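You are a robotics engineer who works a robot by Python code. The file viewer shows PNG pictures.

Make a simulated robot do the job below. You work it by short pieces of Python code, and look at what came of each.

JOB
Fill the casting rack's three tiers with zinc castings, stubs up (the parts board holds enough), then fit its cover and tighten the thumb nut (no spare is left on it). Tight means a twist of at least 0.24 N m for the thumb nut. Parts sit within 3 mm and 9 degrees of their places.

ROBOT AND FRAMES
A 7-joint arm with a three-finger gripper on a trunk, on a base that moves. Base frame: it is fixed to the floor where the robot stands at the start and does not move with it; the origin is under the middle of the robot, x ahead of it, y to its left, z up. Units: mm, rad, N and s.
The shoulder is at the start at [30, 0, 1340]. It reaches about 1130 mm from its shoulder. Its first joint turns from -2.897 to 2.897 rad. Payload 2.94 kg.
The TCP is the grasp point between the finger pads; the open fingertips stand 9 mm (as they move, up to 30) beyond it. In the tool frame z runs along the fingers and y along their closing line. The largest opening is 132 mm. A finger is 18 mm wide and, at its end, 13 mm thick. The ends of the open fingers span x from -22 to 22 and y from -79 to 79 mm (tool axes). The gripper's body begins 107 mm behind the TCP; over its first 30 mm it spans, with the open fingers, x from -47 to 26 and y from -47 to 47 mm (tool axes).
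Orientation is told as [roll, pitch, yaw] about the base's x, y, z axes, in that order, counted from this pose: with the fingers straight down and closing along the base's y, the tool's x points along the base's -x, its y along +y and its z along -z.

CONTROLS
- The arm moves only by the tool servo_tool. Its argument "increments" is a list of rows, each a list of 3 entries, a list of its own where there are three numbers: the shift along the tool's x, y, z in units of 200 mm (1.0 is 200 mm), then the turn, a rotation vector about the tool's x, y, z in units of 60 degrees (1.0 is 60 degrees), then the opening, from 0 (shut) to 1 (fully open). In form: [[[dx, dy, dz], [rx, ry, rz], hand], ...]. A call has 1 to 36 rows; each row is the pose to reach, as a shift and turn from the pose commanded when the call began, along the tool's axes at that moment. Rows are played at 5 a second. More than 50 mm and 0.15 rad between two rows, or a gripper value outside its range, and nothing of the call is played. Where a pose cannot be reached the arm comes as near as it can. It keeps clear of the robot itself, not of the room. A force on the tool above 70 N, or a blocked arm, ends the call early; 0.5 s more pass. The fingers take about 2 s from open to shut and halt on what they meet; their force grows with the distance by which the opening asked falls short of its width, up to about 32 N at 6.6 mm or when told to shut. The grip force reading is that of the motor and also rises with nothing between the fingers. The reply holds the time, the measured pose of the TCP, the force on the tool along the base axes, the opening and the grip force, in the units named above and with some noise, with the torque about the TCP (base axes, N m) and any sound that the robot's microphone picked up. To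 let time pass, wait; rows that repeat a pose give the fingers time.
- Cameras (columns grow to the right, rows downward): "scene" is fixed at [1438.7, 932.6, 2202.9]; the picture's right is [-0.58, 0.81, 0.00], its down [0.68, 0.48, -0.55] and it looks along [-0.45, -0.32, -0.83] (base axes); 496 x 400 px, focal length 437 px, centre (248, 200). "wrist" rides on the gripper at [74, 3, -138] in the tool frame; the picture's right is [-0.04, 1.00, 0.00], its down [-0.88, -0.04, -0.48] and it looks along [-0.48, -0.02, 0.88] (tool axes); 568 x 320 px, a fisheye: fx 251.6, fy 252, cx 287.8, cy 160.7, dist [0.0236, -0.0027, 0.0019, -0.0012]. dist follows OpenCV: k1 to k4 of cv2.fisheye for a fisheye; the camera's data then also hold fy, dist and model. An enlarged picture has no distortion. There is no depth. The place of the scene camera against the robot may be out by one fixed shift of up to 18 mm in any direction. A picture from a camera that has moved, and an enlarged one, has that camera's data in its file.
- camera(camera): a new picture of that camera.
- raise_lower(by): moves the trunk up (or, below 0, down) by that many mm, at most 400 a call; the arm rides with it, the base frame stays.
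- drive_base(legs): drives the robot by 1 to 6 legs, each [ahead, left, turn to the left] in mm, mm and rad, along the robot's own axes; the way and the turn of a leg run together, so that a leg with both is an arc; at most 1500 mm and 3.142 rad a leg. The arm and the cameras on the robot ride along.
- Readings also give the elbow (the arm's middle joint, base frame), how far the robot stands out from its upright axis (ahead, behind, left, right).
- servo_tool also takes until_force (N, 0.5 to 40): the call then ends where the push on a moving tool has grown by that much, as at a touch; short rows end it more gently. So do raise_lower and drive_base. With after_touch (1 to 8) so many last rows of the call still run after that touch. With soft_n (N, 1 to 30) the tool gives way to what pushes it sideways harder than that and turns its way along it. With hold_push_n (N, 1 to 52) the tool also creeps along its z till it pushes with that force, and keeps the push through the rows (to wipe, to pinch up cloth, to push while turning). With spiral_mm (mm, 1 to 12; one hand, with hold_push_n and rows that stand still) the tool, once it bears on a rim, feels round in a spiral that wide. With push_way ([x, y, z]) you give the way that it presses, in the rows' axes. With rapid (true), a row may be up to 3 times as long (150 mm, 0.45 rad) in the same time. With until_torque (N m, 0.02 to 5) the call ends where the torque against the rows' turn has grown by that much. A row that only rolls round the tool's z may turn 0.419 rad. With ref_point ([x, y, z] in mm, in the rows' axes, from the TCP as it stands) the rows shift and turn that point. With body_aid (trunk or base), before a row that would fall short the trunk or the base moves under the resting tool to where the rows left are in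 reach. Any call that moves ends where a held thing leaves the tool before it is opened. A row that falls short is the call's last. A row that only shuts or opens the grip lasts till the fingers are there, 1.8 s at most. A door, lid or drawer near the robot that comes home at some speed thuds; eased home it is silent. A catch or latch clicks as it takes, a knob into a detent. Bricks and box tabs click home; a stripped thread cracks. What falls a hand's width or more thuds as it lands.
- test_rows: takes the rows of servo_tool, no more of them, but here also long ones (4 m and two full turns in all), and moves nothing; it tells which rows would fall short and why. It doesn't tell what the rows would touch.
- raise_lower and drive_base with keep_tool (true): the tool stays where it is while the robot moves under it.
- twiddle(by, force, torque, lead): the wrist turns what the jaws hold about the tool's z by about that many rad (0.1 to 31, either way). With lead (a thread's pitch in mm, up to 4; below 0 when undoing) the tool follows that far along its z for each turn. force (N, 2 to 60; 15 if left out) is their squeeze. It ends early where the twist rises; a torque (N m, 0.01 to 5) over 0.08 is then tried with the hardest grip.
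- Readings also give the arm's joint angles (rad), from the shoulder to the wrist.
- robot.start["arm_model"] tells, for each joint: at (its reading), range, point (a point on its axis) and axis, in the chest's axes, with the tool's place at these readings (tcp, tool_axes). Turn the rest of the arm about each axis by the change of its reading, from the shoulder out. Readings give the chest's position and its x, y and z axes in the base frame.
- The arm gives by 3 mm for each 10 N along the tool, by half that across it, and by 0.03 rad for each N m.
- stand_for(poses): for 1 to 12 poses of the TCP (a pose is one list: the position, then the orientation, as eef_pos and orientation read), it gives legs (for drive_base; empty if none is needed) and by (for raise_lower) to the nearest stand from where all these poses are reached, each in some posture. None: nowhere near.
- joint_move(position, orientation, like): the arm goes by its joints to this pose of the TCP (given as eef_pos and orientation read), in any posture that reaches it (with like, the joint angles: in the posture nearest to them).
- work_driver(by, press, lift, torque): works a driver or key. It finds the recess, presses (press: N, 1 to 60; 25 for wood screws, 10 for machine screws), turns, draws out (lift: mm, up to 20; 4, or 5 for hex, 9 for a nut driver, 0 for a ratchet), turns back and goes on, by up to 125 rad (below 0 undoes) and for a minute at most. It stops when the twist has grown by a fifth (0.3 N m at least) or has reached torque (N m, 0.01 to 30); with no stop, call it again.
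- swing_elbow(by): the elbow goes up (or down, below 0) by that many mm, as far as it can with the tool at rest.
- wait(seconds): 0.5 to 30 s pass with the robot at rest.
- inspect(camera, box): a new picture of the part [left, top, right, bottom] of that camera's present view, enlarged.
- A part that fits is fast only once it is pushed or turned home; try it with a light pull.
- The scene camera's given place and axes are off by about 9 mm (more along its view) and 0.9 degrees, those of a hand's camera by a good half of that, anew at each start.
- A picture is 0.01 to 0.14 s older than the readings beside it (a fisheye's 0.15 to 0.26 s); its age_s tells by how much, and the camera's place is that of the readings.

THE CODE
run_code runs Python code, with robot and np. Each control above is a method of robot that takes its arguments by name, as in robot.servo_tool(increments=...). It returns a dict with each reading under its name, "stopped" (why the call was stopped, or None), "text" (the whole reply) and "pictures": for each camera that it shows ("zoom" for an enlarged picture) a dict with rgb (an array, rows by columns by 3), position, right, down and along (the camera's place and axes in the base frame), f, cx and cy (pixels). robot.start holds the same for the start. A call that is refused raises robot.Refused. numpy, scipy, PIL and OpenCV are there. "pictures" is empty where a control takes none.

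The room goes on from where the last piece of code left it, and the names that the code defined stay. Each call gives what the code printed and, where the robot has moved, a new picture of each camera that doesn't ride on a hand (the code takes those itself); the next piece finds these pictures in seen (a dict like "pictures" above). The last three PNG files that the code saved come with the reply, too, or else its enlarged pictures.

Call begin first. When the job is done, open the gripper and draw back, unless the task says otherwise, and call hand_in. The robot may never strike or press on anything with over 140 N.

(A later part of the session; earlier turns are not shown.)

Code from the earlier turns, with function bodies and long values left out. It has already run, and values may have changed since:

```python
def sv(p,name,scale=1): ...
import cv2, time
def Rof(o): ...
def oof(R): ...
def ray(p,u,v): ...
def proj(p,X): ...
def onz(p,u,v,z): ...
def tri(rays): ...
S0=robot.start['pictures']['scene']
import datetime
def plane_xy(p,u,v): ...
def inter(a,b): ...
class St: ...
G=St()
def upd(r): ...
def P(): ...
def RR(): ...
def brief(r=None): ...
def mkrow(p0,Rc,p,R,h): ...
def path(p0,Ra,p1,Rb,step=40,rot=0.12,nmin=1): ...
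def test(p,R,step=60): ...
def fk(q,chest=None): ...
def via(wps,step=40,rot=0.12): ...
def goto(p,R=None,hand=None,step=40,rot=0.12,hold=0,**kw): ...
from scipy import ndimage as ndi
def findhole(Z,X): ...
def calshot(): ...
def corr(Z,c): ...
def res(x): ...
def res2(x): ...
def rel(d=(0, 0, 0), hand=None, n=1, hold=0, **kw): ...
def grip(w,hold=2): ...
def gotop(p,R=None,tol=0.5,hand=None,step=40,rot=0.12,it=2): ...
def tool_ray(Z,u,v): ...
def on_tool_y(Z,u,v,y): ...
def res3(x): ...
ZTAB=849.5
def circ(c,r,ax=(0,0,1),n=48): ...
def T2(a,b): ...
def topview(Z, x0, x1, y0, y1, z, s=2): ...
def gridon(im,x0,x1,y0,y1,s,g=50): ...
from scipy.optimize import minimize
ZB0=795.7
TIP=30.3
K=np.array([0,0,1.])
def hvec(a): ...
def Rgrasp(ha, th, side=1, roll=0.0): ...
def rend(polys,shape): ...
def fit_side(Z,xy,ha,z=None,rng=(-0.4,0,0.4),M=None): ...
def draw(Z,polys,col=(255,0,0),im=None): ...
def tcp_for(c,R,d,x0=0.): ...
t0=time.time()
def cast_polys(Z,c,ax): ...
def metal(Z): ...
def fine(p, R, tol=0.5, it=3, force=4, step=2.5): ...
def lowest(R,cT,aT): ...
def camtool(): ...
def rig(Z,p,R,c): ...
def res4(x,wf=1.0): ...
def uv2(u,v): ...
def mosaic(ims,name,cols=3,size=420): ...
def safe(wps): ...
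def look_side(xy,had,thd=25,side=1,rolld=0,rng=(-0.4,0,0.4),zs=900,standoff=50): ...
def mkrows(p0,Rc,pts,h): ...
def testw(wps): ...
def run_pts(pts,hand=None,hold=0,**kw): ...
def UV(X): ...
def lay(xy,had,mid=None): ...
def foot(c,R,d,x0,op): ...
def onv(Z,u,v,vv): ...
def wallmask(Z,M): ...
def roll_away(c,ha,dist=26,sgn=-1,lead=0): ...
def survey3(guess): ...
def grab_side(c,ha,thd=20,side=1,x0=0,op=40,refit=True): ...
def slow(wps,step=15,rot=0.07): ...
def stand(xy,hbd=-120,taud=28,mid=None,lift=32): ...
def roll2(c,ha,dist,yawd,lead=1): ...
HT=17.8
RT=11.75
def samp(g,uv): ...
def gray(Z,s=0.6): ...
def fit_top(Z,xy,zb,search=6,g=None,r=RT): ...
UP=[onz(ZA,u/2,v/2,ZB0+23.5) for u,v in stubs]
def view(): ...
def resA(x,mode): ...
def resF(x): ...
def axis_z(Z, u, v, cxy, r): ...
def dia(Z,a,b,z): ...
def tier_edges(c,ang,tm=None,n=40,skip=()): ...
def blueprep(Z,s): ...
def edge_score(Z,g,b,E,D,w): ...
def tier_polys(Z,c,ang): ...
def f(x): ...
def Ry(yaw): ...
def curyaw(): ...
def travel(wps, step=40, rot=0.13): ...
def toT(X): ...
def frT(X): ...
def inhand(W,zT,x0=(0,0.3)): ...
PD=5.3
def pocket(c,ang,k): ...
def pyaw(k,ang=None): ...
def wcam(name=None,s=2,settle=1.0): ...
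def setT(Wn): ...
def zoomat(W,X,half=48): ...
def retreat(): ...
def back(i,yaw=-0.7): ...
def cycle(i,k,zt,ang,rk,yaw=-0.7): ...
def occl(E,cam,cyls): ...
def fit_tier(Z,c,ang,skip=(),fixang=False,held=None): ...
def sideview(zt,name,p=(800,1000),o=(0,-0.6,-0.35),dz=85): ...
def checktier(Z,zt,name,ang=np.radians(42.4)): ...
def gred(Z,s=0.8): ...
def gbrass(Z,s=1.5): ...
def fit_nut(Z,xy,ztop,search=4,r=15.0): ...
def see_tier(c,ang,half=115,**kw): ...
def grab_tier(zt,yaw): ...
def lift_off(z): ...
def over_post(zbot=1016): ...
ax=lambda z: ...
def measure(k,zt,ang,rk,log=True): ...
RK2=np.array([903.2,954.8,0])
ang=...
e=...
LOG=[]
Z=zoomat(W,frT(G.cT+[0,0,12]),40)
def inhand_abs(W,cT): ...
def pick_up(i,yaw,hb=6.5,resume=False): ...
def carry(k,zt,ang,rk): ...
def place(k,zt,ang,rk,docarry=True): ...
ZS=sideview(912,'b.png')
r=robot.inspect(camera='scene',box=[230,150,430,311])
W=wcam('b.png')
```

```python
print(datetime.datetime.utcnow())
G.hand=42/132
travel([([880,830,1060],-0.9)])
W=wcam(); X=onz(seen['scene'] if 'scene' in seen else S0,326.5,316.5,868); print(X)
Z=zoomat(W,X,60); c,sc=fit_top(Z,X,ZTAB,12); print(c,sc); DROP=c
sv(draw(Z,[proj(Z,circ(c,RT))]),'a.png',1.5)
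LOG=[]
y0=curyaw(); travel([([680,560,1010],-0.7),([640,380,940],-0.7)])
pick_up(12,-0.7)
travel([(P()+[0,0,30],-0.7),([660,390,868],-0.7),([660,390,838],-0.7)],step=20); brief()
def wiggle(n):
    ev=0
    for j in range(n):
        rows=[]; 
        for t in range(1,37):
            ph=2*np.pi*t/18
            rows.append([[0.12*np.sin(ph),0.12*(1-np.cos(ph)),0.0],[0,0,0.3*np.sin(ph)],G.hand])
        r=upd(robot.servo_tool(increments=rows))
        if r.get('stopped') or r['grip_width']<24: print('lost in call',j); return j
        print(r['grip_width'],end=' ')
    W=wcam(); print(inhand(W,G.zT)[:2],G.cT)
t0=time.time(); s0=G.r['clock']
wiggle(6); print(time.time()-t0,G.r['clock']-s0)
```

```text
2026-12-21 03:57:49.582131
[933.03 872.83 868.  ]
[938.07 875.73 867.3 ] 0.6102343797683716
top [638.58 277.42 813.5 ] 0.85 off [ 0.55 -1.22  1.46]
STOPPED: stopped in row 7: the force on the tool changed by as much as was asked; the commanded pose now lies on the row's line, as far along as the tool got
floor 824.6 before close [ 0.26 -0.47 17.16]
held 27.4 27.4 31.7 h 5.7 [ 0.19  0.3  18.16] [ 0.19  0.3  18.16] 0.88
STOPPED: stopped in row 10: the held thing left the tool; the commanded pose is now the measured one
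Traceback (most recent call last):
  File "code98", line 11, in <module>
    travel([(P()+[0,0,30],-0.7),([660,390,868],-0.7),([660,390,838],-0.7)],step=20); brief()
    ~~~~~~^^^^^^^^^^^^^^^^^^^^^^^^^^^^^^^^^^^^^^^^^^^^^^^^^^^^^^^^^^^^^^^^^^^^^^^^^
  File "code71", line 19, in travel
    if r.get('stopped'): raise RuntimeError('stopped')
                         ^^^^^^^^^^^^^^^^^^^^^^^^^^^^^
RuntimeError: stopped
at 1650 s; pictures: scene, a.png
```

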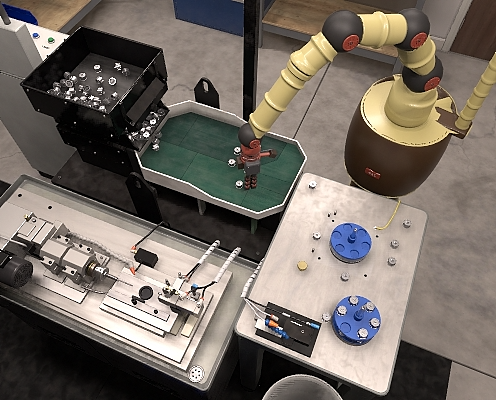

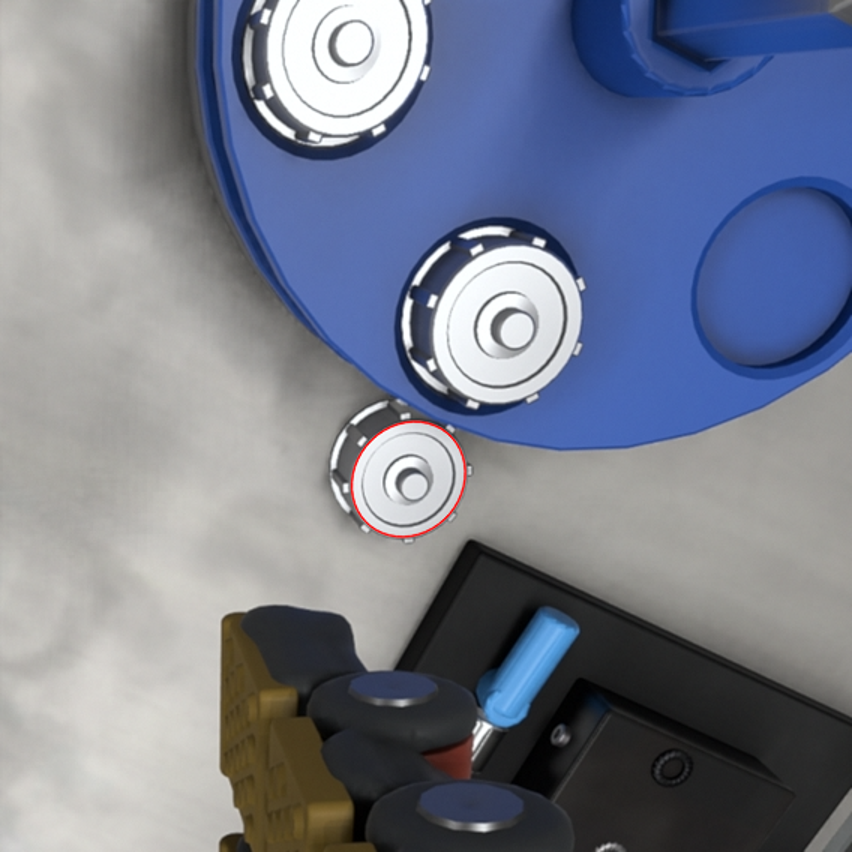

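```python
print(G.r['text'][:200])
G.hand=42/132
rel([0,0,30],n=2,hold=3); travel([([640,370,940],-0.7)])
W=wcam(); X=onz(S0,239.5,183.5,814); Z=zoomat(W,X,90); c,sc=fit_top(Z,X,ZB0,14); print(X,c,sc); UP[12]=c
sv(draw(Z,[proj(Z,circ(c,RT))]),'a.png',1.5)
ASK=25.0
def pick_up(i,yaw,hb=6.5,resume=False,ZB0=ZB0,ztr=900,op=42):
    c=UP[i].copy(); R=Ry(yaw); G.hand=op/132
    if not resume:
        travel([([c[0],c[1],ztr],yaw),([c[0],c[1],ZB0+TIP+30],yaw)])
    W=wcam(); Z=zoomat(W,c,44); c,sc=fit_top(Z,c,ZB0,8); LOG.append(draw(Z,[proj(Z,circ(c,RT))]))
    print('top',c,round(sc,2),'off',G.off)
    assert sc>0.45
    p=np.array([c[0],c[1],ZB0+TIP])+G.off
    if not resume:
        gotop(p+[0,0,27],R,tol=0.8,it=1)
    if not fine(p+[0,0,3],R,tol=0.8,it=2,force=3,step=3): raise RuntimeError('blocked')
    r=rel([0,0,-11],n=11,until_force=2); zf=P()[2]+0.3*max(0,G.r['force'][2])
    if not r.get('stopped'): raise RuntimeError('no floor')
    rel([0,0,hb],n=3,hold=1); gotop([p[0],p[1],zf+hb],R,tol=0.6,it=2)
    W=wcam(); Z=zoomat(W,c,44); c1,sc=fit_top(Z,c,ZB0+(G.Pt[2]-(P()[2]-zf)-TIP-ZB0),3); e=toT(c1); print('floor',round(zf,1),'before close',e)
    if np.hypot(e[0],e[1])>1.2: rel(G.Rt@[e[0],e[1],0],hold=1)
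    grip(31,1); grip(ASK,4); w=G.r['grip_width']; h=P()[2]-zf
    G.zT=TIP+h-HT
    W=wcam(); c0,sc,im=inhand(W,G.zT)
    rel([0,0,5],n=3); upd(robot.wait(seconds=1.0)); W=wcam(); G.cT,sc,im=inhand(W,G.zT); LOG.append(im)
    print('held',w,G.r['grip_width'],G.r['gripper_force'],'h',round(h,1),c0,G.cT,round(sc,2))
    if not 26<G.r['grip_width']<29 or sc<0.5 or np.linalg.norm(c0-G.cT)>0.8: raise RuntimeError('grip')
def wiggle(n):
    for j in range(n):
        rows=[]
        for t in range(1,37):
            ph=2*np.pi*t/18
            rows.append([[0.08*np.sin(ph),0.08*(1-np.cos(ph)),-0.01*(1-np.cos(2*ph))],[0,0,0.3*np.sin(ph)],G.hand])
        r=upd(robot.servo_tool(increments=rows))
        if r.get('stopped') or r['grip_width']<26: print('lost in call',j); return j
        print((r['grip_width'],r['gripper_force']),end=' ')
    W=wcam(); print(inhand(W,G.zT)[:2],G.cT)
assert sc>0.6
LOG=[]
pick_up(12,-0.7)
t0=time.time(); s0=G.r['clock']
wiggle(8); print(time.time()-t0,G.r['clock']-s0)
```

```text
clock: 1649.9
eef_pos: [658.5, 389.8, 862.4]
orientation: [-0.007, -0.004, -0.701]
force: [0.0, 0.3, -0.4]
wrist_torque: [-0.01, 0.01, 0.03]
grip_width: 0.0
gripper_force: 24.7
joint angles: [0.613, 0
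[647.81 329.43 814.  ] [651.02 338.08 813.5 ] 0.7268339395523071
top [650.36 337.15 813.5 ] 0.82 off [ 1.61 -0.93  1.26]
STOPPED: stopped in row 8: the force on the tool changed by as much as was asked; the commanded pose now lies on the row's line, as far along as the tool got
floor 824.9 before close [ 0.16 -1.37 18.99]
held 27.4 27.4 8.3 h 5.3 [-0.54  0.27 17.79] [-0.59  0.37 17.79] 0.86
(27.4, 8.4) (27.4, 7.9) (27.4, 8.4) (27.4, 7.6) (27.4, 8.1) (27.4, 8.3) (27.4, 8.4) (27.4, 7.8) (array([-0.55,  0.34, 17.79]), np.float64(0.8581917881965637)) [-0.59  0.37 17.79]
189.30238151550293 61.899999999999864
at 1735 s; pictures: scene, a.png
```

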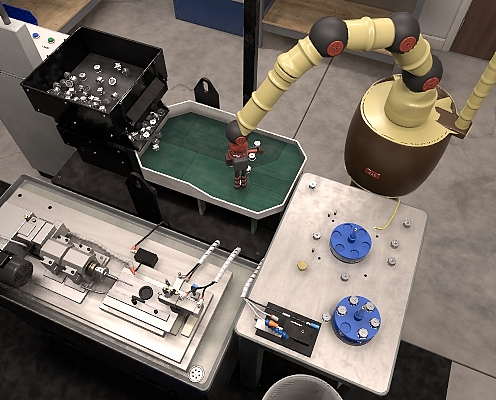

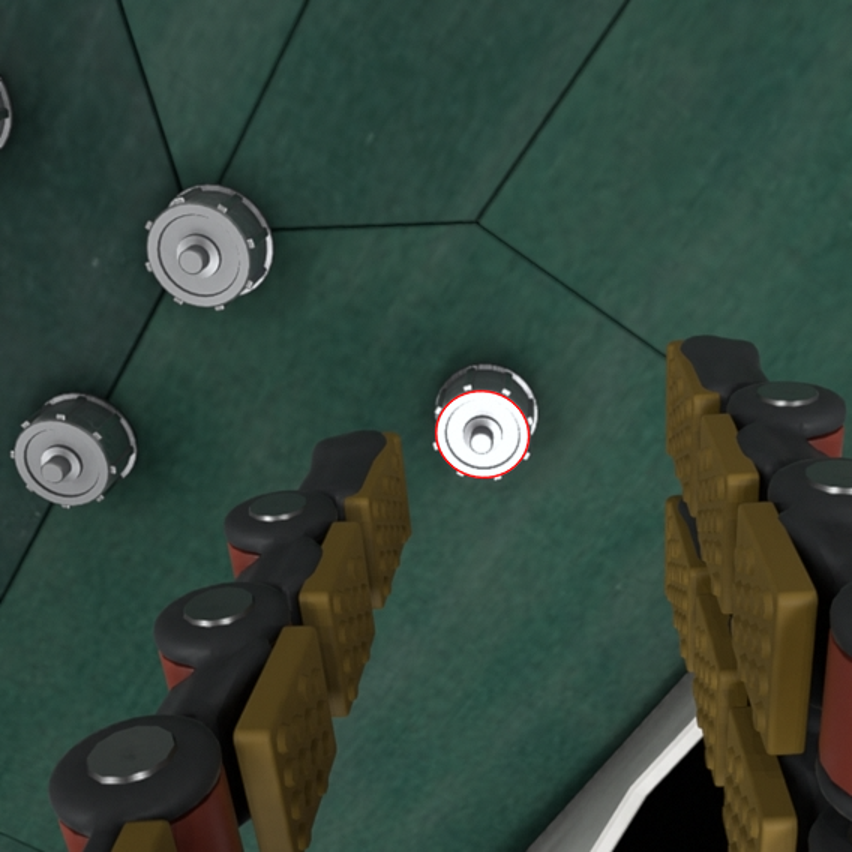

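```python
def carry(k,zt,ang,rk,from_board=True):
    pc=pocket(np.array([rk[0],rk[1],zt]),ang,k); y=pyaw(k); y0=curyaw(); p=P(); zb=G.cT[2]+HT
    if from_board:
        travel([([p[0],p[1],ZB0+32+zb],y0),([620,440,ZB0+36+zb],y0),([625,455,ZTAB+30+zb],y0),([700,620,ZTAB+30+zb],y0),([790,770,ZTAB+32+zb],(y0+y)/2),([860,830,ZTAB+32+zb],y)],step=25)
    p=P()
    travel([([p[0],p[1],1016+zb],y),([pc[0],pc[1],1016+zb],y)],step=30)
    gotop([pc[0],pc[1],1014+zb],Ry(y),tol=1.5,it=1)
    r=run_pts(via([([pc[0],pc[1],zt+zb+25],Ry(y))],20),None,1,until_force=5)
    if r.get('stopped'): raise RuntimeError('touch on the way down')
    W=wcam(); d,sc,im=inhand_abs(W,G.cT); print('  in-hand shift',d,round(sc,2))
    if np.linalg.norm(d)>1.2: LOG.append(im); raise RuntimeError('slipped')
    gotop([pc[0],pc[1],zt+zb+9],Ry(y),tol=1,it=1)
def shake(n=2):
    for j in range(n):
        rows=[[[0.02*np.sin(2*np.pi*t/9),0.02*(1-np.cos(2*np.pi*t/9)),-0.015*(1-np.cos(2*np.pi*t/12))],[0,0,0.1*np.sin(2*np.pi*t/18)],G.hand] for t in range(1,37)]
        r=upd(robot.servo_tool(increments=rows))
        if r.get('stopped') or r['grip_width']<26: raise RuntimeError('lost in shake')
    W=wcam(); c,sc,im=inhand(W,G.zT); print('  after shake',c,round(sc,2))
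    if np.linalg.norm(c-G.cT)>0.8: raise RuntimeError('moved in shake')
def cycle(i,k,zt,ang,rk,yaw=-0.7):
    print('== casting',i,'pocket',k)
    back(i,yaw); pick_up(i,yaw,hb=6.8); shake(2); place(k,zt,ang,rk)
LOG=[]
place(5,912,np.radians(42.8),np.array([904,955,0])); LOG.append(G.last)
mosaic(LOG,'a.png',2,500)
ZS=sideview(912,'b.png'); checktier(ZS,912.5,'b.png',np.radians(42.8))
```

```text
in-hand shift [0.75 0.  ] 0.94
  tier [902.51 956.05 912.51] 42.9 0.6 err [ 0.12  0.92 -8.32]
  tier [902.94 956.35 912.76] 43.09 0.56 err [-0.08 -0.18 -2.64]
  F [1.3, 0.1, 3.3]
  tier [903.17 955.93 913.62] 43.46 0.52 err [-0.14  0.18  4.02]
[901.16 956.6  913.92] 0.7773943584563769
at 1770 s; pictures: scene, a.png, b.png
```

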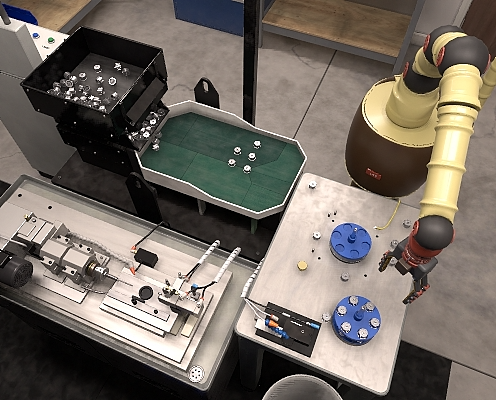

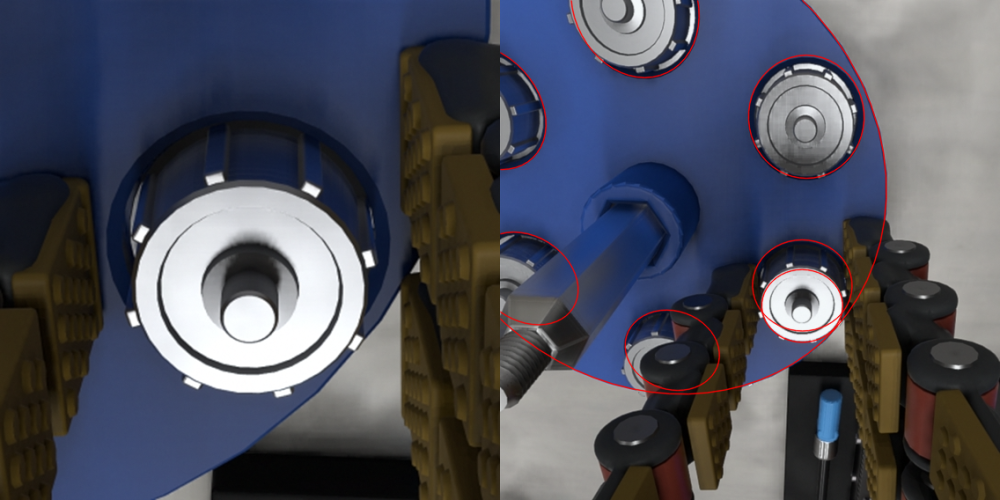

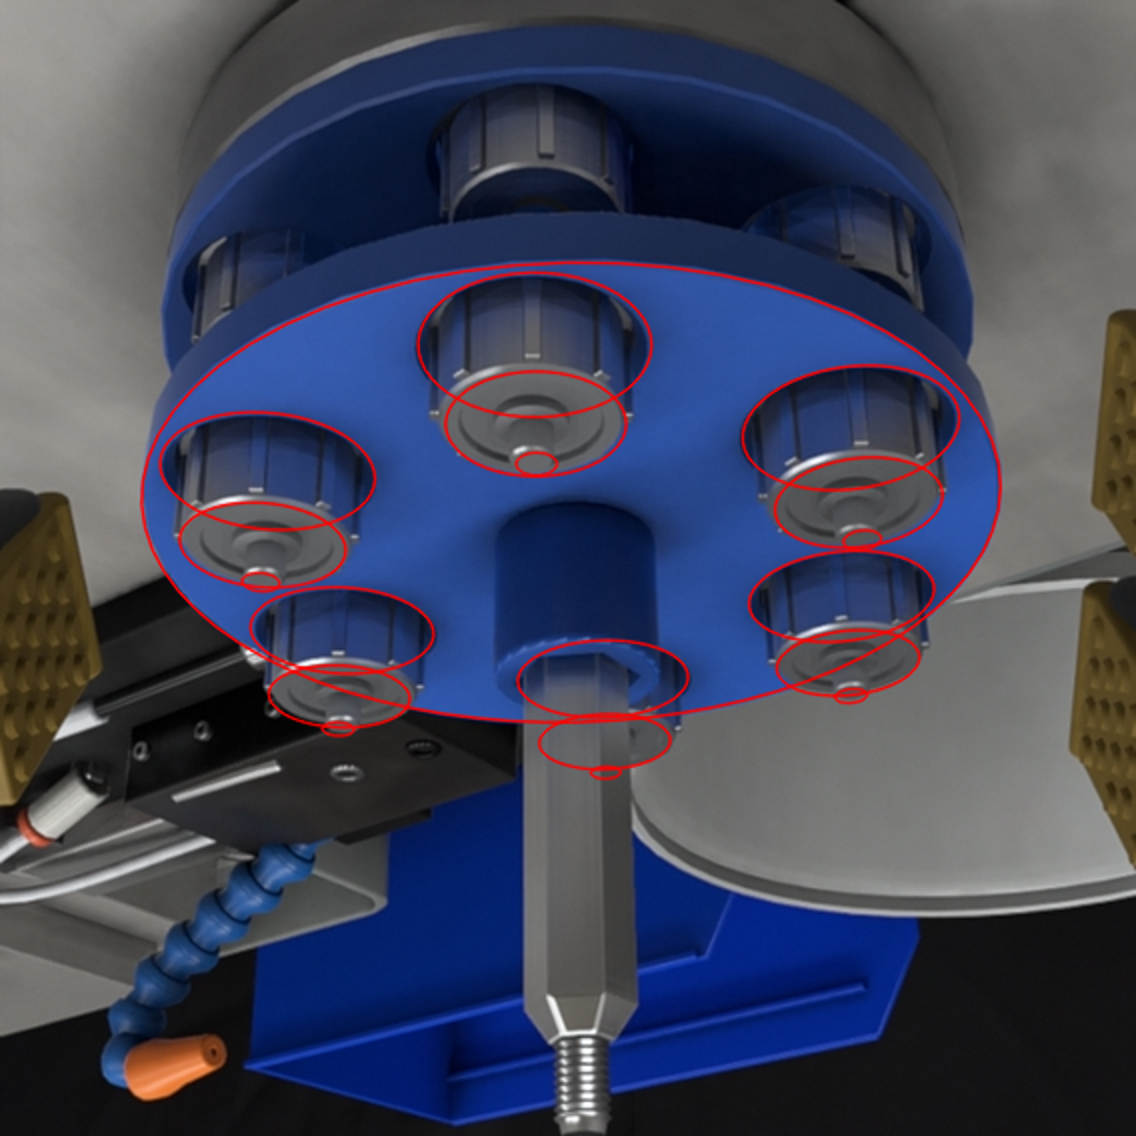

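```python
G.hand=38/132
inward=np.arctan2(955.5-DROP[1],903-DROP[0]); print(np.degrees(inward))
yawD=inward-np.radians(70)+np.pi/2   # thumb 70 deg off the inward direction
print(np.degrees(yawD))
yawD=np.radians(134)
travel([([880,900,1060],0.8),([DROP[0]+3,DROP[1]-3,1060],yawD),([DROP[0]+3,DROP[1]-3,985],yawD)])
W=wcam(); Z=zoomat(W,DROP,70); c,sc=fit_top(Z,DROP,ZTAB,6); print(c,sc)
def footp(p,R,op,z):
    o=op/2
    return [np.array([[x,y,0] for x,y in q])@R.T+[p[0],p[1],z] for q in [[(22,o),(22,o+13),(-22,o+13),(-22,o)],[(9,-o),(9,-o-13),(-9,-o-13),(-9,-o)]]]
sv(draw(Z,[proj(Z,circ(c,RT))]+[proj(Z,f) for f in footp(c,Ry(yawD),36,858)]),'a.png',2); ZD=Z
Zw=zoomat(W,[925,900,890],110); ct,at,s1=fit_tier(Zw,np.array([903,955.5,912.5]),np.radians(43),skip=range(6)); print(ct,s1,np.linalg.norm((ct-c)[:2])); sv(draw(Zw,tier_polys(Zw,ct,at)),'b.png',1.5)
```

```text
113.7340686686496
133.73406866864963
[938.53 876.01 867.3 ] 0.7323586344718933
[906.31 953.07 913.02] 0.5247696337980152 83.53124838857374
at 1777 s; pictures: scene, a.png, b.png
```

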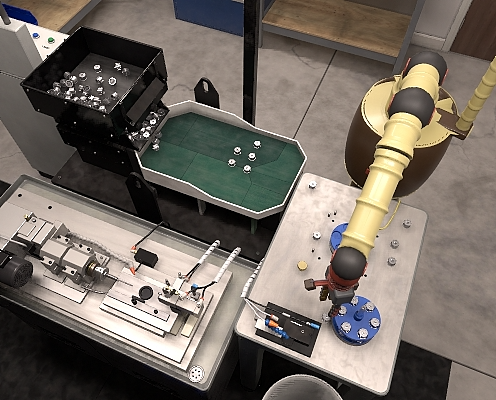

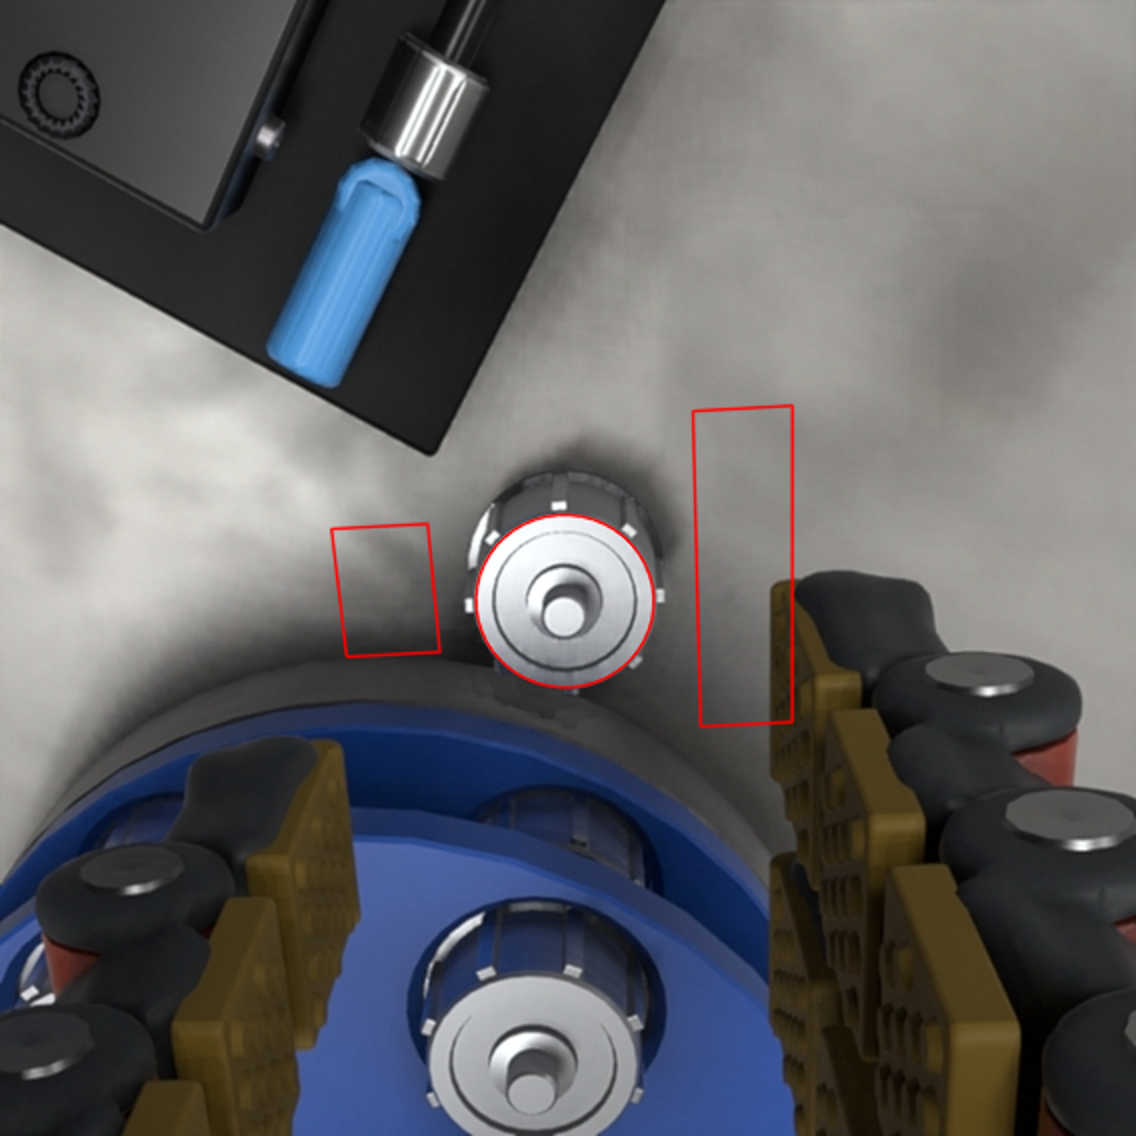

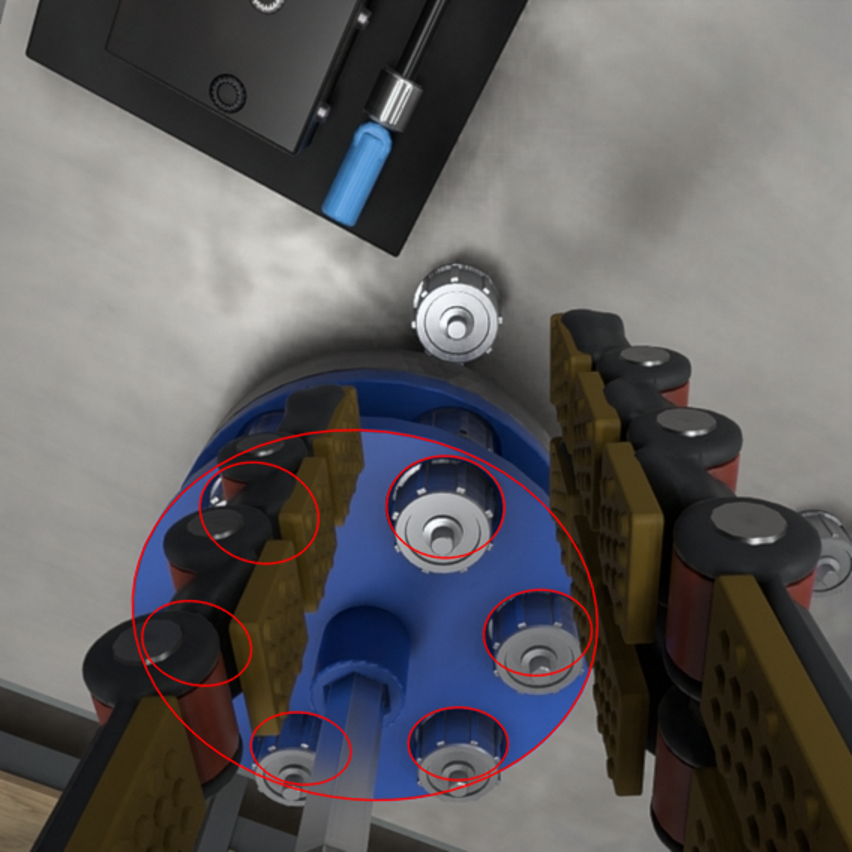

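```python
LOG=[]
yawD=np.radians(131); R=Ry(yawD); G.hand=35/132; rel(hold=3)
def look_c(c,zb):
    W=wcam(); Z=zoomat(W,c,55); c1,sc=fit_top(Z,c,zb,5); G.last=draw(Z,[proj(Z,circ(c1,RT))]); print(' c',c1,round(sc,2),'T',toT(c1)); return c1,sc
for zt in (950,918,890):
    ok=fine(np.array([c[0],c[1],zt])+G.off+2*R[:,0],R,tol=0.8,it=2,force=2.5,step=3)
    assert ok
    c,sc=look_c(c,ZTAB); assert sc>0.5
LOG.append(G.last)
e=toT(c)-[-2,0.2,0]; rel(G.Rt@[e[0],e[1],0]+[0,0,-3],n=3,hold=1,until_force=2.5); c,sc=look_c(c,ZTAB); brief()
grip(30.5,1); grip(ASK,4); brief()
G.zT=toT(c)[2]
rel([0,0,4],n=3,until_force=3); W=wcam(); G.cT,sc,im=inhand(W,G.zT); LOG.append(im); print(G.cT,sc); brief()
mosaic(LOG,'a.png',2,600)
```

```text
c [939.35 875.98 867.3 ] 0.73 T [-0.79 -1.11 83.07]
 c [939.4  875.99 867.3 ] 0.62 T [ 0.01  0.84 50.87]
 c [938.36 876.3  867.3 ] 0.54 T [-1.74 -0.59 23.66]
 c [938.94 876.09 867.3 ] 0.53 T [-2.15  0.05 20.34]
t 1793.2 p [938.3, 874.4, 888.7] o [0.002, 0.003, 2.294] F [-0.5, 0.4, -1.0] T [-0.02, 0.0, 0.02] w 35.3 gf 0.1 q [-0.171, 0.993, 0.309, 0.864, -0.003, 0.969, -2.124]
t 1795.7 p [939.8, 874.5, 889.3] o [0.003, 0.005, 2.293] F [0.0, 1.0, 0.7] T [0.02, 0.0, -0.02] w 27.6 gf 11.5 q [-0.171, 0.995, 0.307, 0.862, -0.003, 0.969, -2.122]
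[-2.11  0.16 20.33] 0.42059093713760376
t 1797.6 p [939.8, 874.3, 893.0] o [0.003, 0.005, 2.293] F [-0.8, 0.2, 0.5] T [-0.01, 0.01, 0.02] w 27.6 gf 11.4 q [-0.171, 0.99, 0.307, 0.864, -0.003, 0.972, -2.122]
at 1798 s; pictures: scene, a.png
```

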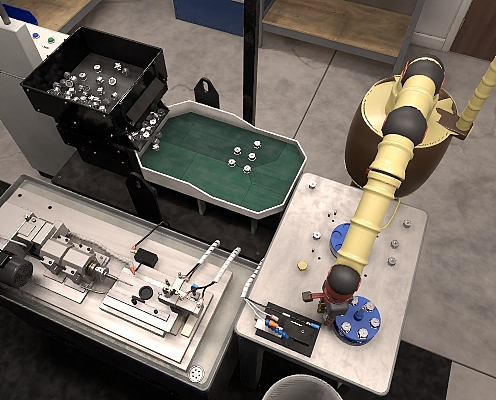

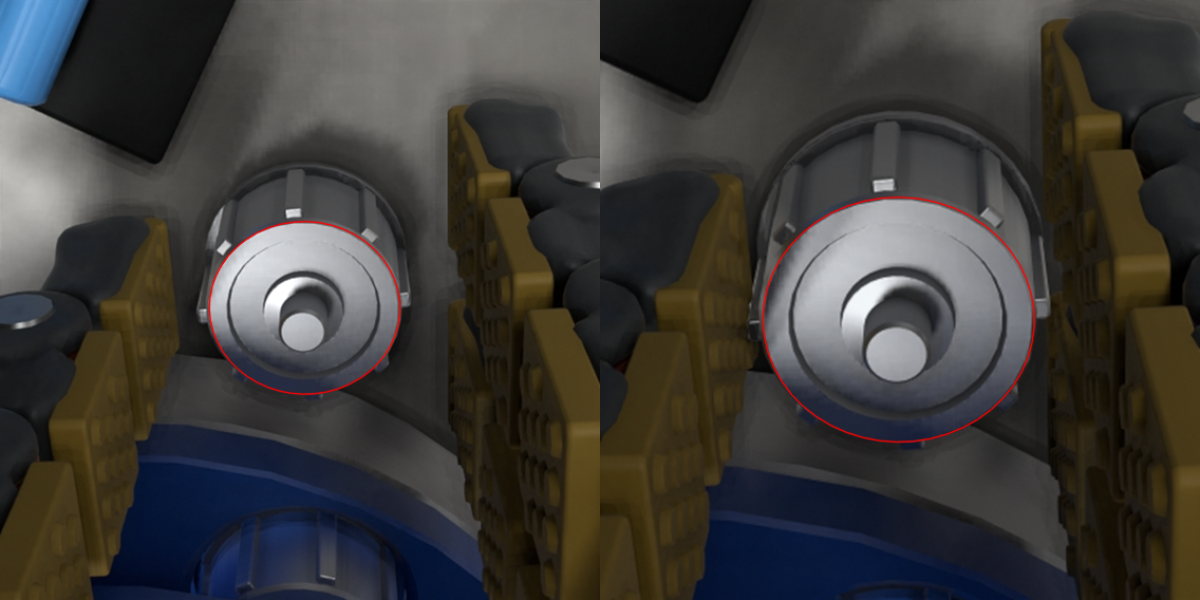

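```python
R=RR(); p=P()
r=run_pts(via([(p+15*R[:,1]+1.5*R[:,0],R),([905,800,p[2]+1],R)],5),None,1,until_force=4); assert not r.get('stopped')
r=rel([0,0,-10],n=10,until_force=2); brief(); assert r.get('stopped')
UP.append(np.array([*(P()+RR()@G.cT)[:2],ZTAB+HT])); print(len(UP),UP[-1])
grip(40,3); rel([0,0,30],n=3); p=P()
travel([([p[0],p[1],1040],curyaw()),([780,790,1040],1.0)])
LOG=[]
def grab_tier(zt,yaw,ask):
    G.hand=42/132; R=Ry(yaw)
    travel([([672,815,1030],yaw)]); gotop([672,815,1015],R,tol=1,it=1)
    c,a,sc=see_tier([672,815,zt],np.radians(41),90); assert sc>0.45
    if not fine(c+K*(TIP+8)+G.off,R,force=3,step=4,tol=0.8,it=2): raise RuntimeError('touch')
    for j in range(3):
        c,a,sc=see_tier(c,a); t=toT(c)-[0,0.3,TIP+3.0]
        if np.linalg.norm(t[:2])<0.6 and abs(t[2])<1.2: break
        rel(G.Rt@t,n=2,hold=1,until_force=3)
    LOG.append(G.last)
    grip(31,1); grip(ask,4); brief()
    r=rel([0,0,8],n=8,hold=2,soft_n=2); brief()
    c,a,sc=see_tier(c+[0,0,8],a); LOG.append(G.last)
    G.tT=toT(c); G.aRel=a-np.arctan2(-G.Rt[1,0],-G.Rt[0,0])
    return c,a
c,a=grab_tier(894.3,0.2,20)
mosaic(LOG,'a.png',2,600)
```

```text
STOPPED: stopped in row 7: the force on the tool changed by as much as was asked; the commanded pose now lies on the row's line, as far along as the tool got
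t 1803.7 p [905.1, 799.2, 888.6] o [0.003, 0.005, 2.293] F [-0.6, 0.1, 0.3] T [0.02, -0.02, 0.0] w 27.6 gf 11.7 q [-0.08, 0.855, 0.394, 1.021, -0.003, 0.864, -2.213]
19 [903.61 800.56 867.3 ]
  tier [672.   814.56 894.17] 40.75 0.71 T [ -1.02  -0.31 120.39] off [ 0.94  1.16 -0.06]
  tier [670.98 814.68 891.43] 40.73 0.58 T [-0.32 -0.23 40.24] off [1.62 0.69 1.43]
  tier [670.03 814.72 892.85] 40.65 0.6 T [ 1.54 -0.31 32.08] off [ 2.06  0.72 -0.43]
  tier [671.44 814.26 892.07] 40.71 0.6 T [ 0.38 -0.11 33.9 ] off [1.78 0.95 1.53]
t 1826.9 p [671.8, 815.2, 927.0] o [0.003, 0.005, 0.201] F [0.2, 0.1, 0.0] T [0.02, 0.0, 0.0] w 24.7 gf 18.2 q [-0.141, 0.272, 0.665, 1.674, 0.005, 0.532, -0.066]
t 1829.1 p [672.6, 815.0, 934.7] o [0.003, 0.005, 0.201] F [0.1, -0.5, -1.2] T [0.01, 0.0, 0.0] w 24.7 gf 18.9 q [-0.141, 0.262, 0.656, 1.677, 0.005, 0.546, -0.068]
  tier [671.48 815.61 899.53] 40.73 0.57 T [ 0.12  0.73 33.75] off [0.83 0.13 1.42]
at 1830 s; pictures: scene, a.png
```

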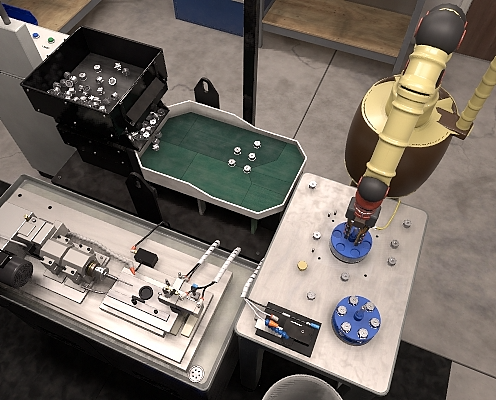

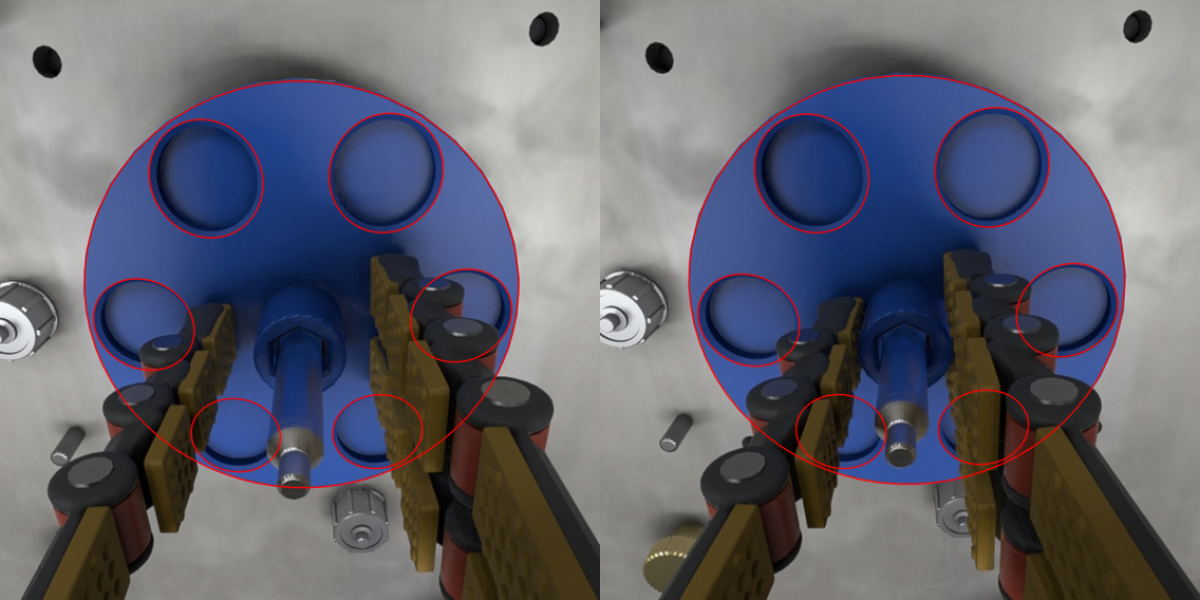

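```python
LOG=[]
lift_off(985)
t0=G.tT.copy(); c,a,sc=see_tier(P()+RR()@G.tT,a); assert np.linalg.norm(toT(c)-t0)<1
lift_off(1035)
R,p=over_post()
c,a,sc=see_tier(P()+R@G.tT,np.radians(42.4)); assert np.linalg.norm(toT(c)-t0)<1
r=rel([0,0,-20],n=14,until_force=3); brief(); print('bottom at',P()[2]-G.tT[2]-8)
assert not r.get('stopped')
r=rel([0,0,-16],n=16,hold=1,until_force=6,soft_n=2); brief(); print('bottom at',P()[2]-G.tT[2]-8)
W=wcam(); Z=zoomat(W,frT([0.2,0.6,15]),30); LOG.append(Z['rgb'])
assert not r.get('stopped')
r=rel([0,0,-33],n=14,hold=1,until_force=8,soft_n=2); brief(); print('bottom at',P()[2]-G.tT[2]-8)
if not r.get('stopped'):
    r=rel([0,0,-16],n=16,hold=1,until_force=6,soft_n=2); brief(); print('bottom at',P()[2]-G.tT[2]-8)
c,a,sc=see_tier(P()+RR()@G.tT,np.radians(42.4)); LOG.append(G.last)
mosaic(LOG,'a.png',2,600)
```

```text
t 1832.7 p [671.7, 815.3, 984.7] o [0.003, 0.005, 0.201] F [0.9, 0.6, -1.1] T [-0.02, -0.01, 0.0] w 24.7 gf 18.3 q [-0.143, 0.188, 0.614, 1.703, 0.003, 0.635, -0.065]
  tier [669.67 816.59 951.01] 40.67 0.58 T [ 0.07  0.78 33.73] off [ 1.9  -0.47 -0.24]
t 1836.5 p [673.1, 815.6, 1036.9] o [0.003, 0.005, 0.201] F [0.6, 0.2, -1.1] T [-0.02, 0.0, -0.01] w 24.7 gf 18.2 q [-0.141, 0.127, 0.567, 1.714, 0.005, 0.735, -0.066]
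yaw 0.22924567172147559
t 1844.6 p [904.5, 953.5, 1057.4] o [-0.005, -0.003, 0.235] F [1.3, -0.1, -1.3] T [0.0, -0.03, 0.01] w 24.7 gf 18.2 q [-0.281, 0.757, 0.272, 0.956, -0.005, 1.145, 0.044]
  tier [ 904.01  954.14 1023.27] 42.71 0.58 T [ 0.19  0.61 33.42] off [0.44 0.02 0.8 ]
t 1848.7 p [904.8, 954.6, 1037.1] o [-0.005, -0.003, 0.235] F [-0.7, 0.2, -2.2] T [-0.02, 0.0, 0.01] w 24.7 gf 18.2 q [-0.281, 0.775, 0.283, 0.956, -0.005, 1.117, 0.045]
bottom at 995.3538386189372
t 1852.3 p [904.9, 954.6, 1021.6] o [-0.005, -0.002, 0.234] F [-0.5, -1.2, -1.3] T [-0.01, -0.02, -0.01] w 24.7 gf 18.1 q [-0.283, 0.785, 0.293, 0.96, -0.007, 1.093, 0.047]
bottom at 979.8538386189373
t 1856.7 p [903.4, 953.7, 988.5] o [-0.006, -0.003, 0.235] F [0.0, 0.3, -2.2] T [-0.01, -0.03, 0.0] w 24.7 gf 18.4 q [-0.281, 0.812, 0.314, 0.962, -0.005, 1.044, 0.047]
bottom at 946.7538386189373
STOPPED: stopped in row 13: the force on the tool changed by as much as was asked; the commanded pose now lies on the row's line, as far along as the tool got
t 1859.8 p [903.4, 954.5, 981.6] o [-0.006, -0.005, 0.235] F [0.5, 0.2, 1.0] T [0.03, -0.01, 0.0] w 24.7 gf 18.4 q [-0.281, 0.82, 0.318, 0.958, -0.005, 1.033, 0.047]
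bottom at 939.8538386189373
  tier [903.1 953.4 947.3] 42.72 0.58 T [ 0.19  0.52 33.63] off [0.04 1.43 0.56]
at 1861 s; pictures: scene, a.png
```

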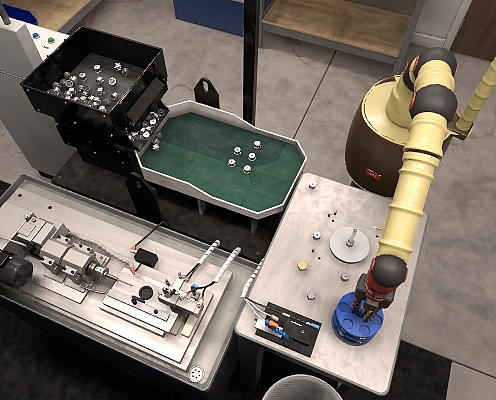

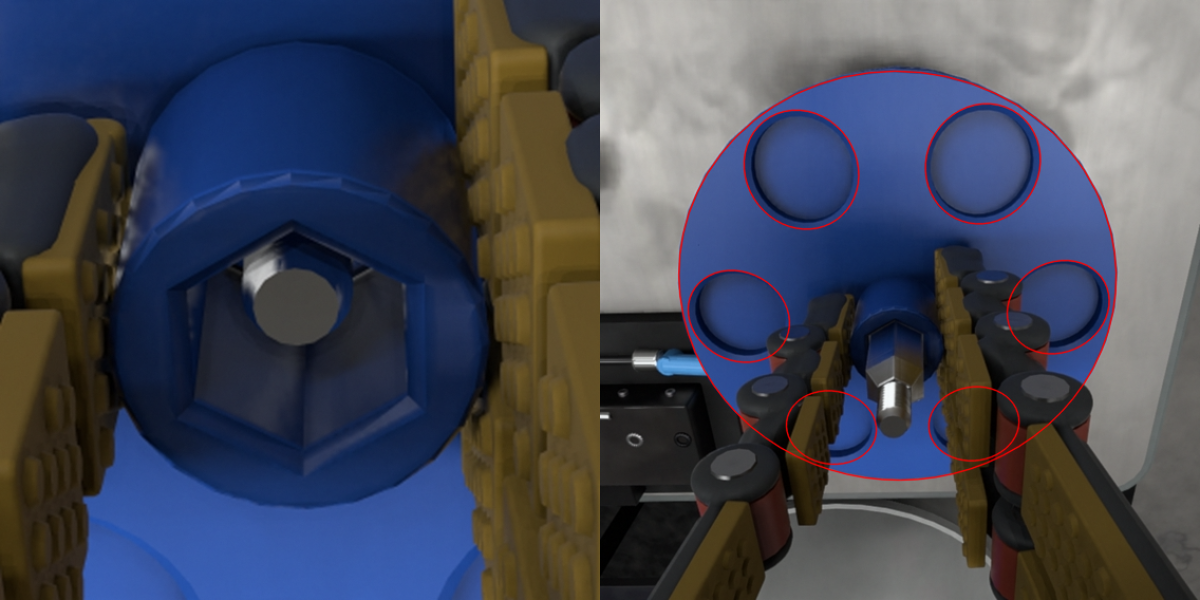

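```python
grip(40,3); retreat()
c,a,sc=see_tier([903.2,955.3,946],np.radians(42.6),85); ANG3=a
RK3=np.array([903.6,955.0,0]); LOG=[]
travel([([903,800,1060],-0.5)])
pick_up(18,-0.5,hb=6.8,ZB0=ZTAB,ztr=960); shake(2)
carry(0,945.5,ANG3,RK3,from_board=False); place(0,945.5,ANG3,RK3,docarry=False); LOG.append(G.last)
mosaic(LOG,'a.png',4,350)
```

```text
tier [903.86 955.09 947.83] 42.72 0.69 T [ -1.61   0.83 112.74] off [ 0.35 -0.36  0.94]
top [902.55 803.26 867.3 ] 0.44 off [ 0.28 -0.25 -0.21]
Traceback (most recent call last):
  File "code105", line 6, in <module>
    pick_up(18,-0.5,hb=6.8,ZB0=ZTAB,ztr=960); shake(2)
    ~~~~~~~^^^^^^^^^^^^^^^^^^^^^^^^^^^^^^^^^
  File "code99", line 14, in pick_up
    assert sc>0.45
           ^^^^^^^
AssertionError
at 1872 s; pictures: scene, 2136_zoom.png, 2143_zoom.png
```

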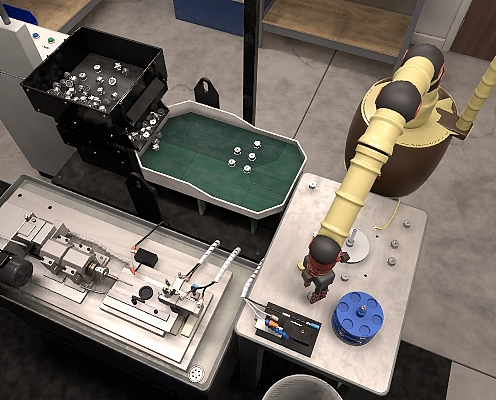

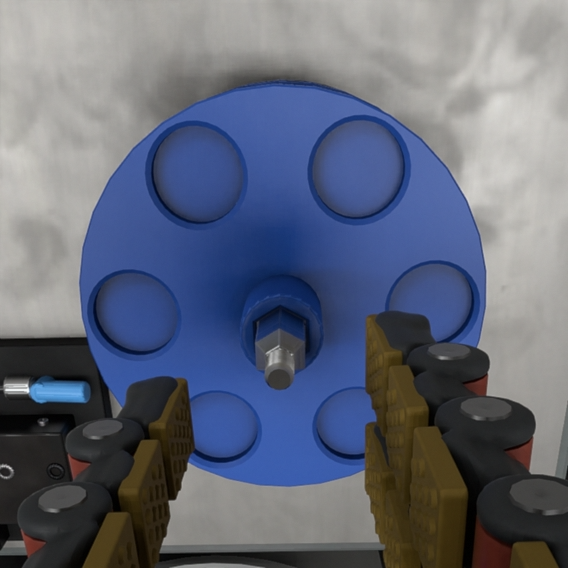

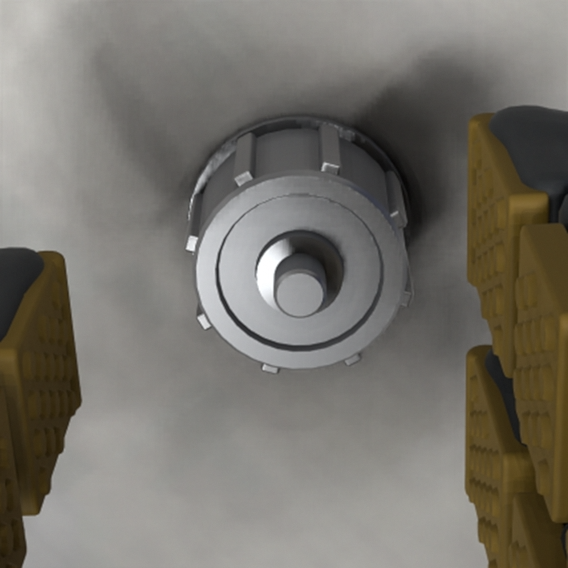

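```python
fit_top0=fit_top
def fit_top2(Z,xy,zb,search=6,g=None,r=RT):
    g=gray(Z,0.9); c0=np.array([xy[0],xy[1],zb+HT]); w=0.4
    ci,co=circ([0,0,0],RT-w,n=64),circ([0,0,0],RT+w,n=64)
    d=c0-Z['position']; a0=np.arctan2(d[1],d[0]); A=a0+np.linspace(-1.5,1.5,40); N=np.c_[np.cos(A),np.sin(A),0*A]
    def f(x):
        c=c0+[x[0],x[1],0]
        s1=np.tanh((samp(g,proj(Z,ci+c))-samp(g,proj(Z,co+c)))/0.3).mean()
        s2=np.tanh((samp(g,proj(Z,c+9.8*N))-samp(g,proj(Z,c+9.15*N)))/0.3).mean()
        return -(s1+s2)/2
    gr=[(f((a,b)),a,b) for a in np.arange(-search,search+.1,0.3) for b in np.arange(-search,search+.1,0.3)]
    x0=np.array(min(gr)[1:]); s=minimize(f,x0,method='Nelder-Mead',options=dict(initial_simplex=np.vstack([x0,x0+0.2*np.eye(2)]),xatol=0.01,fatol=1e-4))
    return c0+[s.x[0],s.x[1],0],-s.fun
W=wcam(); Z=zoomat(W,UP[18],44); c,sc=fit_top2(Z,UP[18],ZTAB,6); print(c,sc)
sv(draw(Z,[proj(Z,circ(c,RT)),proj(Z,circ(c,9.4))]),'a.png',1.5)
```

```text
[902.56 803.12 867.3 ] 0.8647210597991943
at 1873 s; pictures: scene, a.png
```

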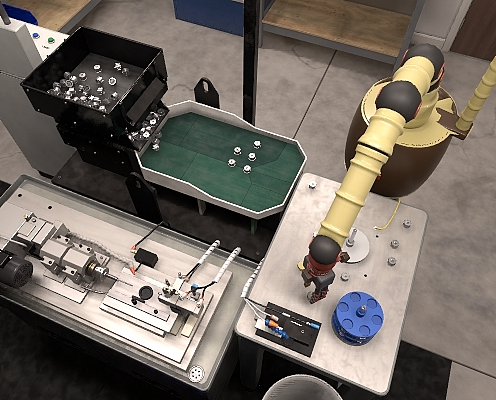

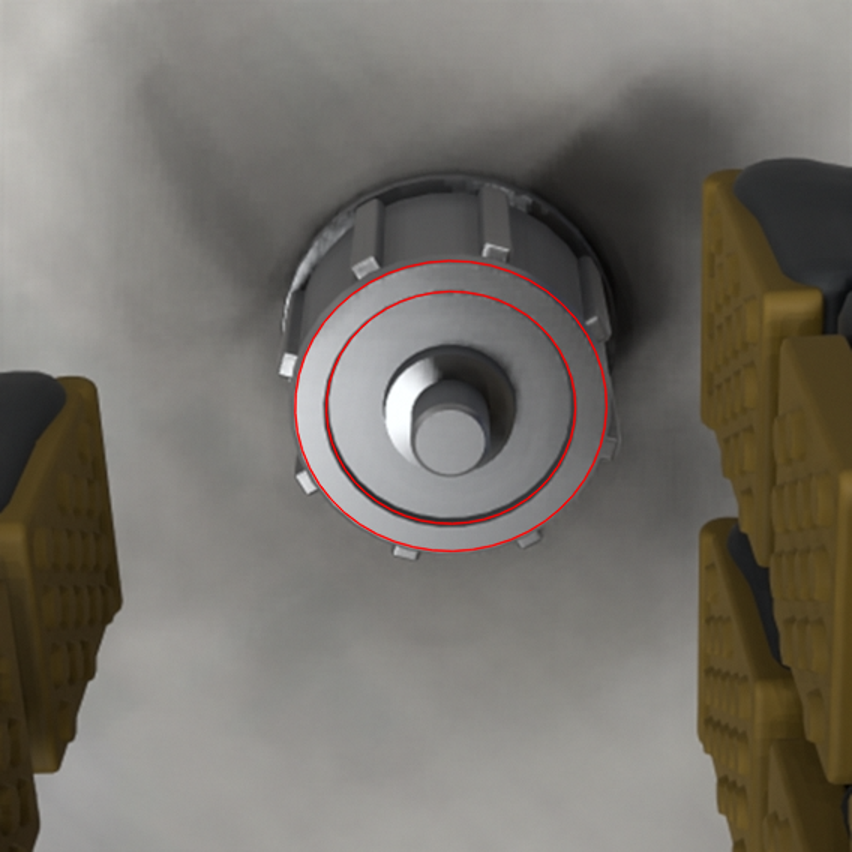

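```python
fit_top=fit_top2; LOG=[]
pick_up(18,-0.5,hb=6.8,ZB0=ZTAB,ztr=960,resume=True); shake(2)
carry(0,946,ANG3,RK3,from_board=False); place(0,946,ANG3,RK3,docarry=False); LOG.append(G.last)
cycle(9,1,946,ANG3,RK3); LOG.append(G.last)
mosaic(LOG,'a.png',4,350)
```

```text
top [902.56 803.12 867.3 ] 0.87 off [ 0.28 -0.25 -0.21]
STOPPED: stopped in row 5: the force on the tool changed by as much as was asked; the commanded pose now lies on the row's line, as far along as the tool got
floor 880.4 before close [-0.81  0.02 19.11]
held 27.1 27.1 8.2 h 8.4 [-0.84  0.39 20.9 ] [-0.55  0.26 20.9 ] 0.6
  after shake [-0.46  0.31 20.9 ] 0.57
  in-hand shift [0. 0.] 0.92
  tier [902.66 956.92 946.6 ] 42.66 0.61 err [ 1.12  0.75 -8.74]
  tier [903.77 956.4  945.55] 42.72 0.61 err [ 0.38  0.51 -2.78]
  tier [903.85 956.65 946.71] 42.57 0.59 err [ 0.04 -0.95 -1.68]
  tier [903.79 956.23 946.73] 42.59 0.61 err [-0.15  0.15 -2.23]
STOPPED: stopped in row 9: the force on the tool changed by as much as was asked; the commanded pose now lies on the row's line, as far along as the tool got
  F [0.1, 1.1, 0.7]
  tier [904.64 956.29 944.78] 41.07 0.43 err [0.21 0.18 3.77]
OFF by 3.0626785662227576 clock: 1930.2
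eef_pos: [937.2, 990.7, 1061.7]
orientation: [0.0, -0.004, -1.614]
force: [0.5, -0.1, -0.7]
wrist_torque: [0.0, 0.03, 0.03]
grip_width: 33.5
gripper_force: 0.0
joint angles: [-0.312, 0.9
== casting 9 pocket 1
top [572.56 318.02 813.5 ] 0.96 off [0.52 0.16 1.32]
STOPPED: stopped in row 7: the force on the tool changed by as much as was asked; the commanded pose now lies on the row's line, as far along as the tool got
floor 824.7 before close [-1.34  1.1  20.43]
held 27.2 27.2 8.4 h 7.9 [ 0.31  0.4  20.44] [ 0.33  0.4  20.44] 0.97
  after shake [ 0.75  0.39 20.44] 0.99
  in-hand shift [2. 0.] 0.87
Traceback (most recent call last):
  File "code107", line 5, in <module>
    cycle(9,1,946,ANG3,RK3); LOG.append(G.last)
    ~~~~~^^^^^^^^^^^^^^^^^^
  File "code100", line 23, in cycle
    back(i,yaw); pick_up(i,yaw,hb=6.8); shake(2); place(k,zt,ang,rk)
                                                  ~~~~~^^^^^^^^^^^^^
  File "code96", line 49, in place
    if docarry: carry(k,zt,ang,rk)
                ~~~~~^^^^^^^^^^^^^
  File "code100", line 12, in carry
    if np.linalg.norm(d)>1.2: LOG.append(im); raise RuntimeError('slipped')
                                              ^^^^^^^^^^^^^^^^^^^^^^^^^^^^^
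RuntimeError: slipped
at 1986 s; pictures: scene, 2241_zoom.png, 2246_zoom.png, 2256_zoom.png
```

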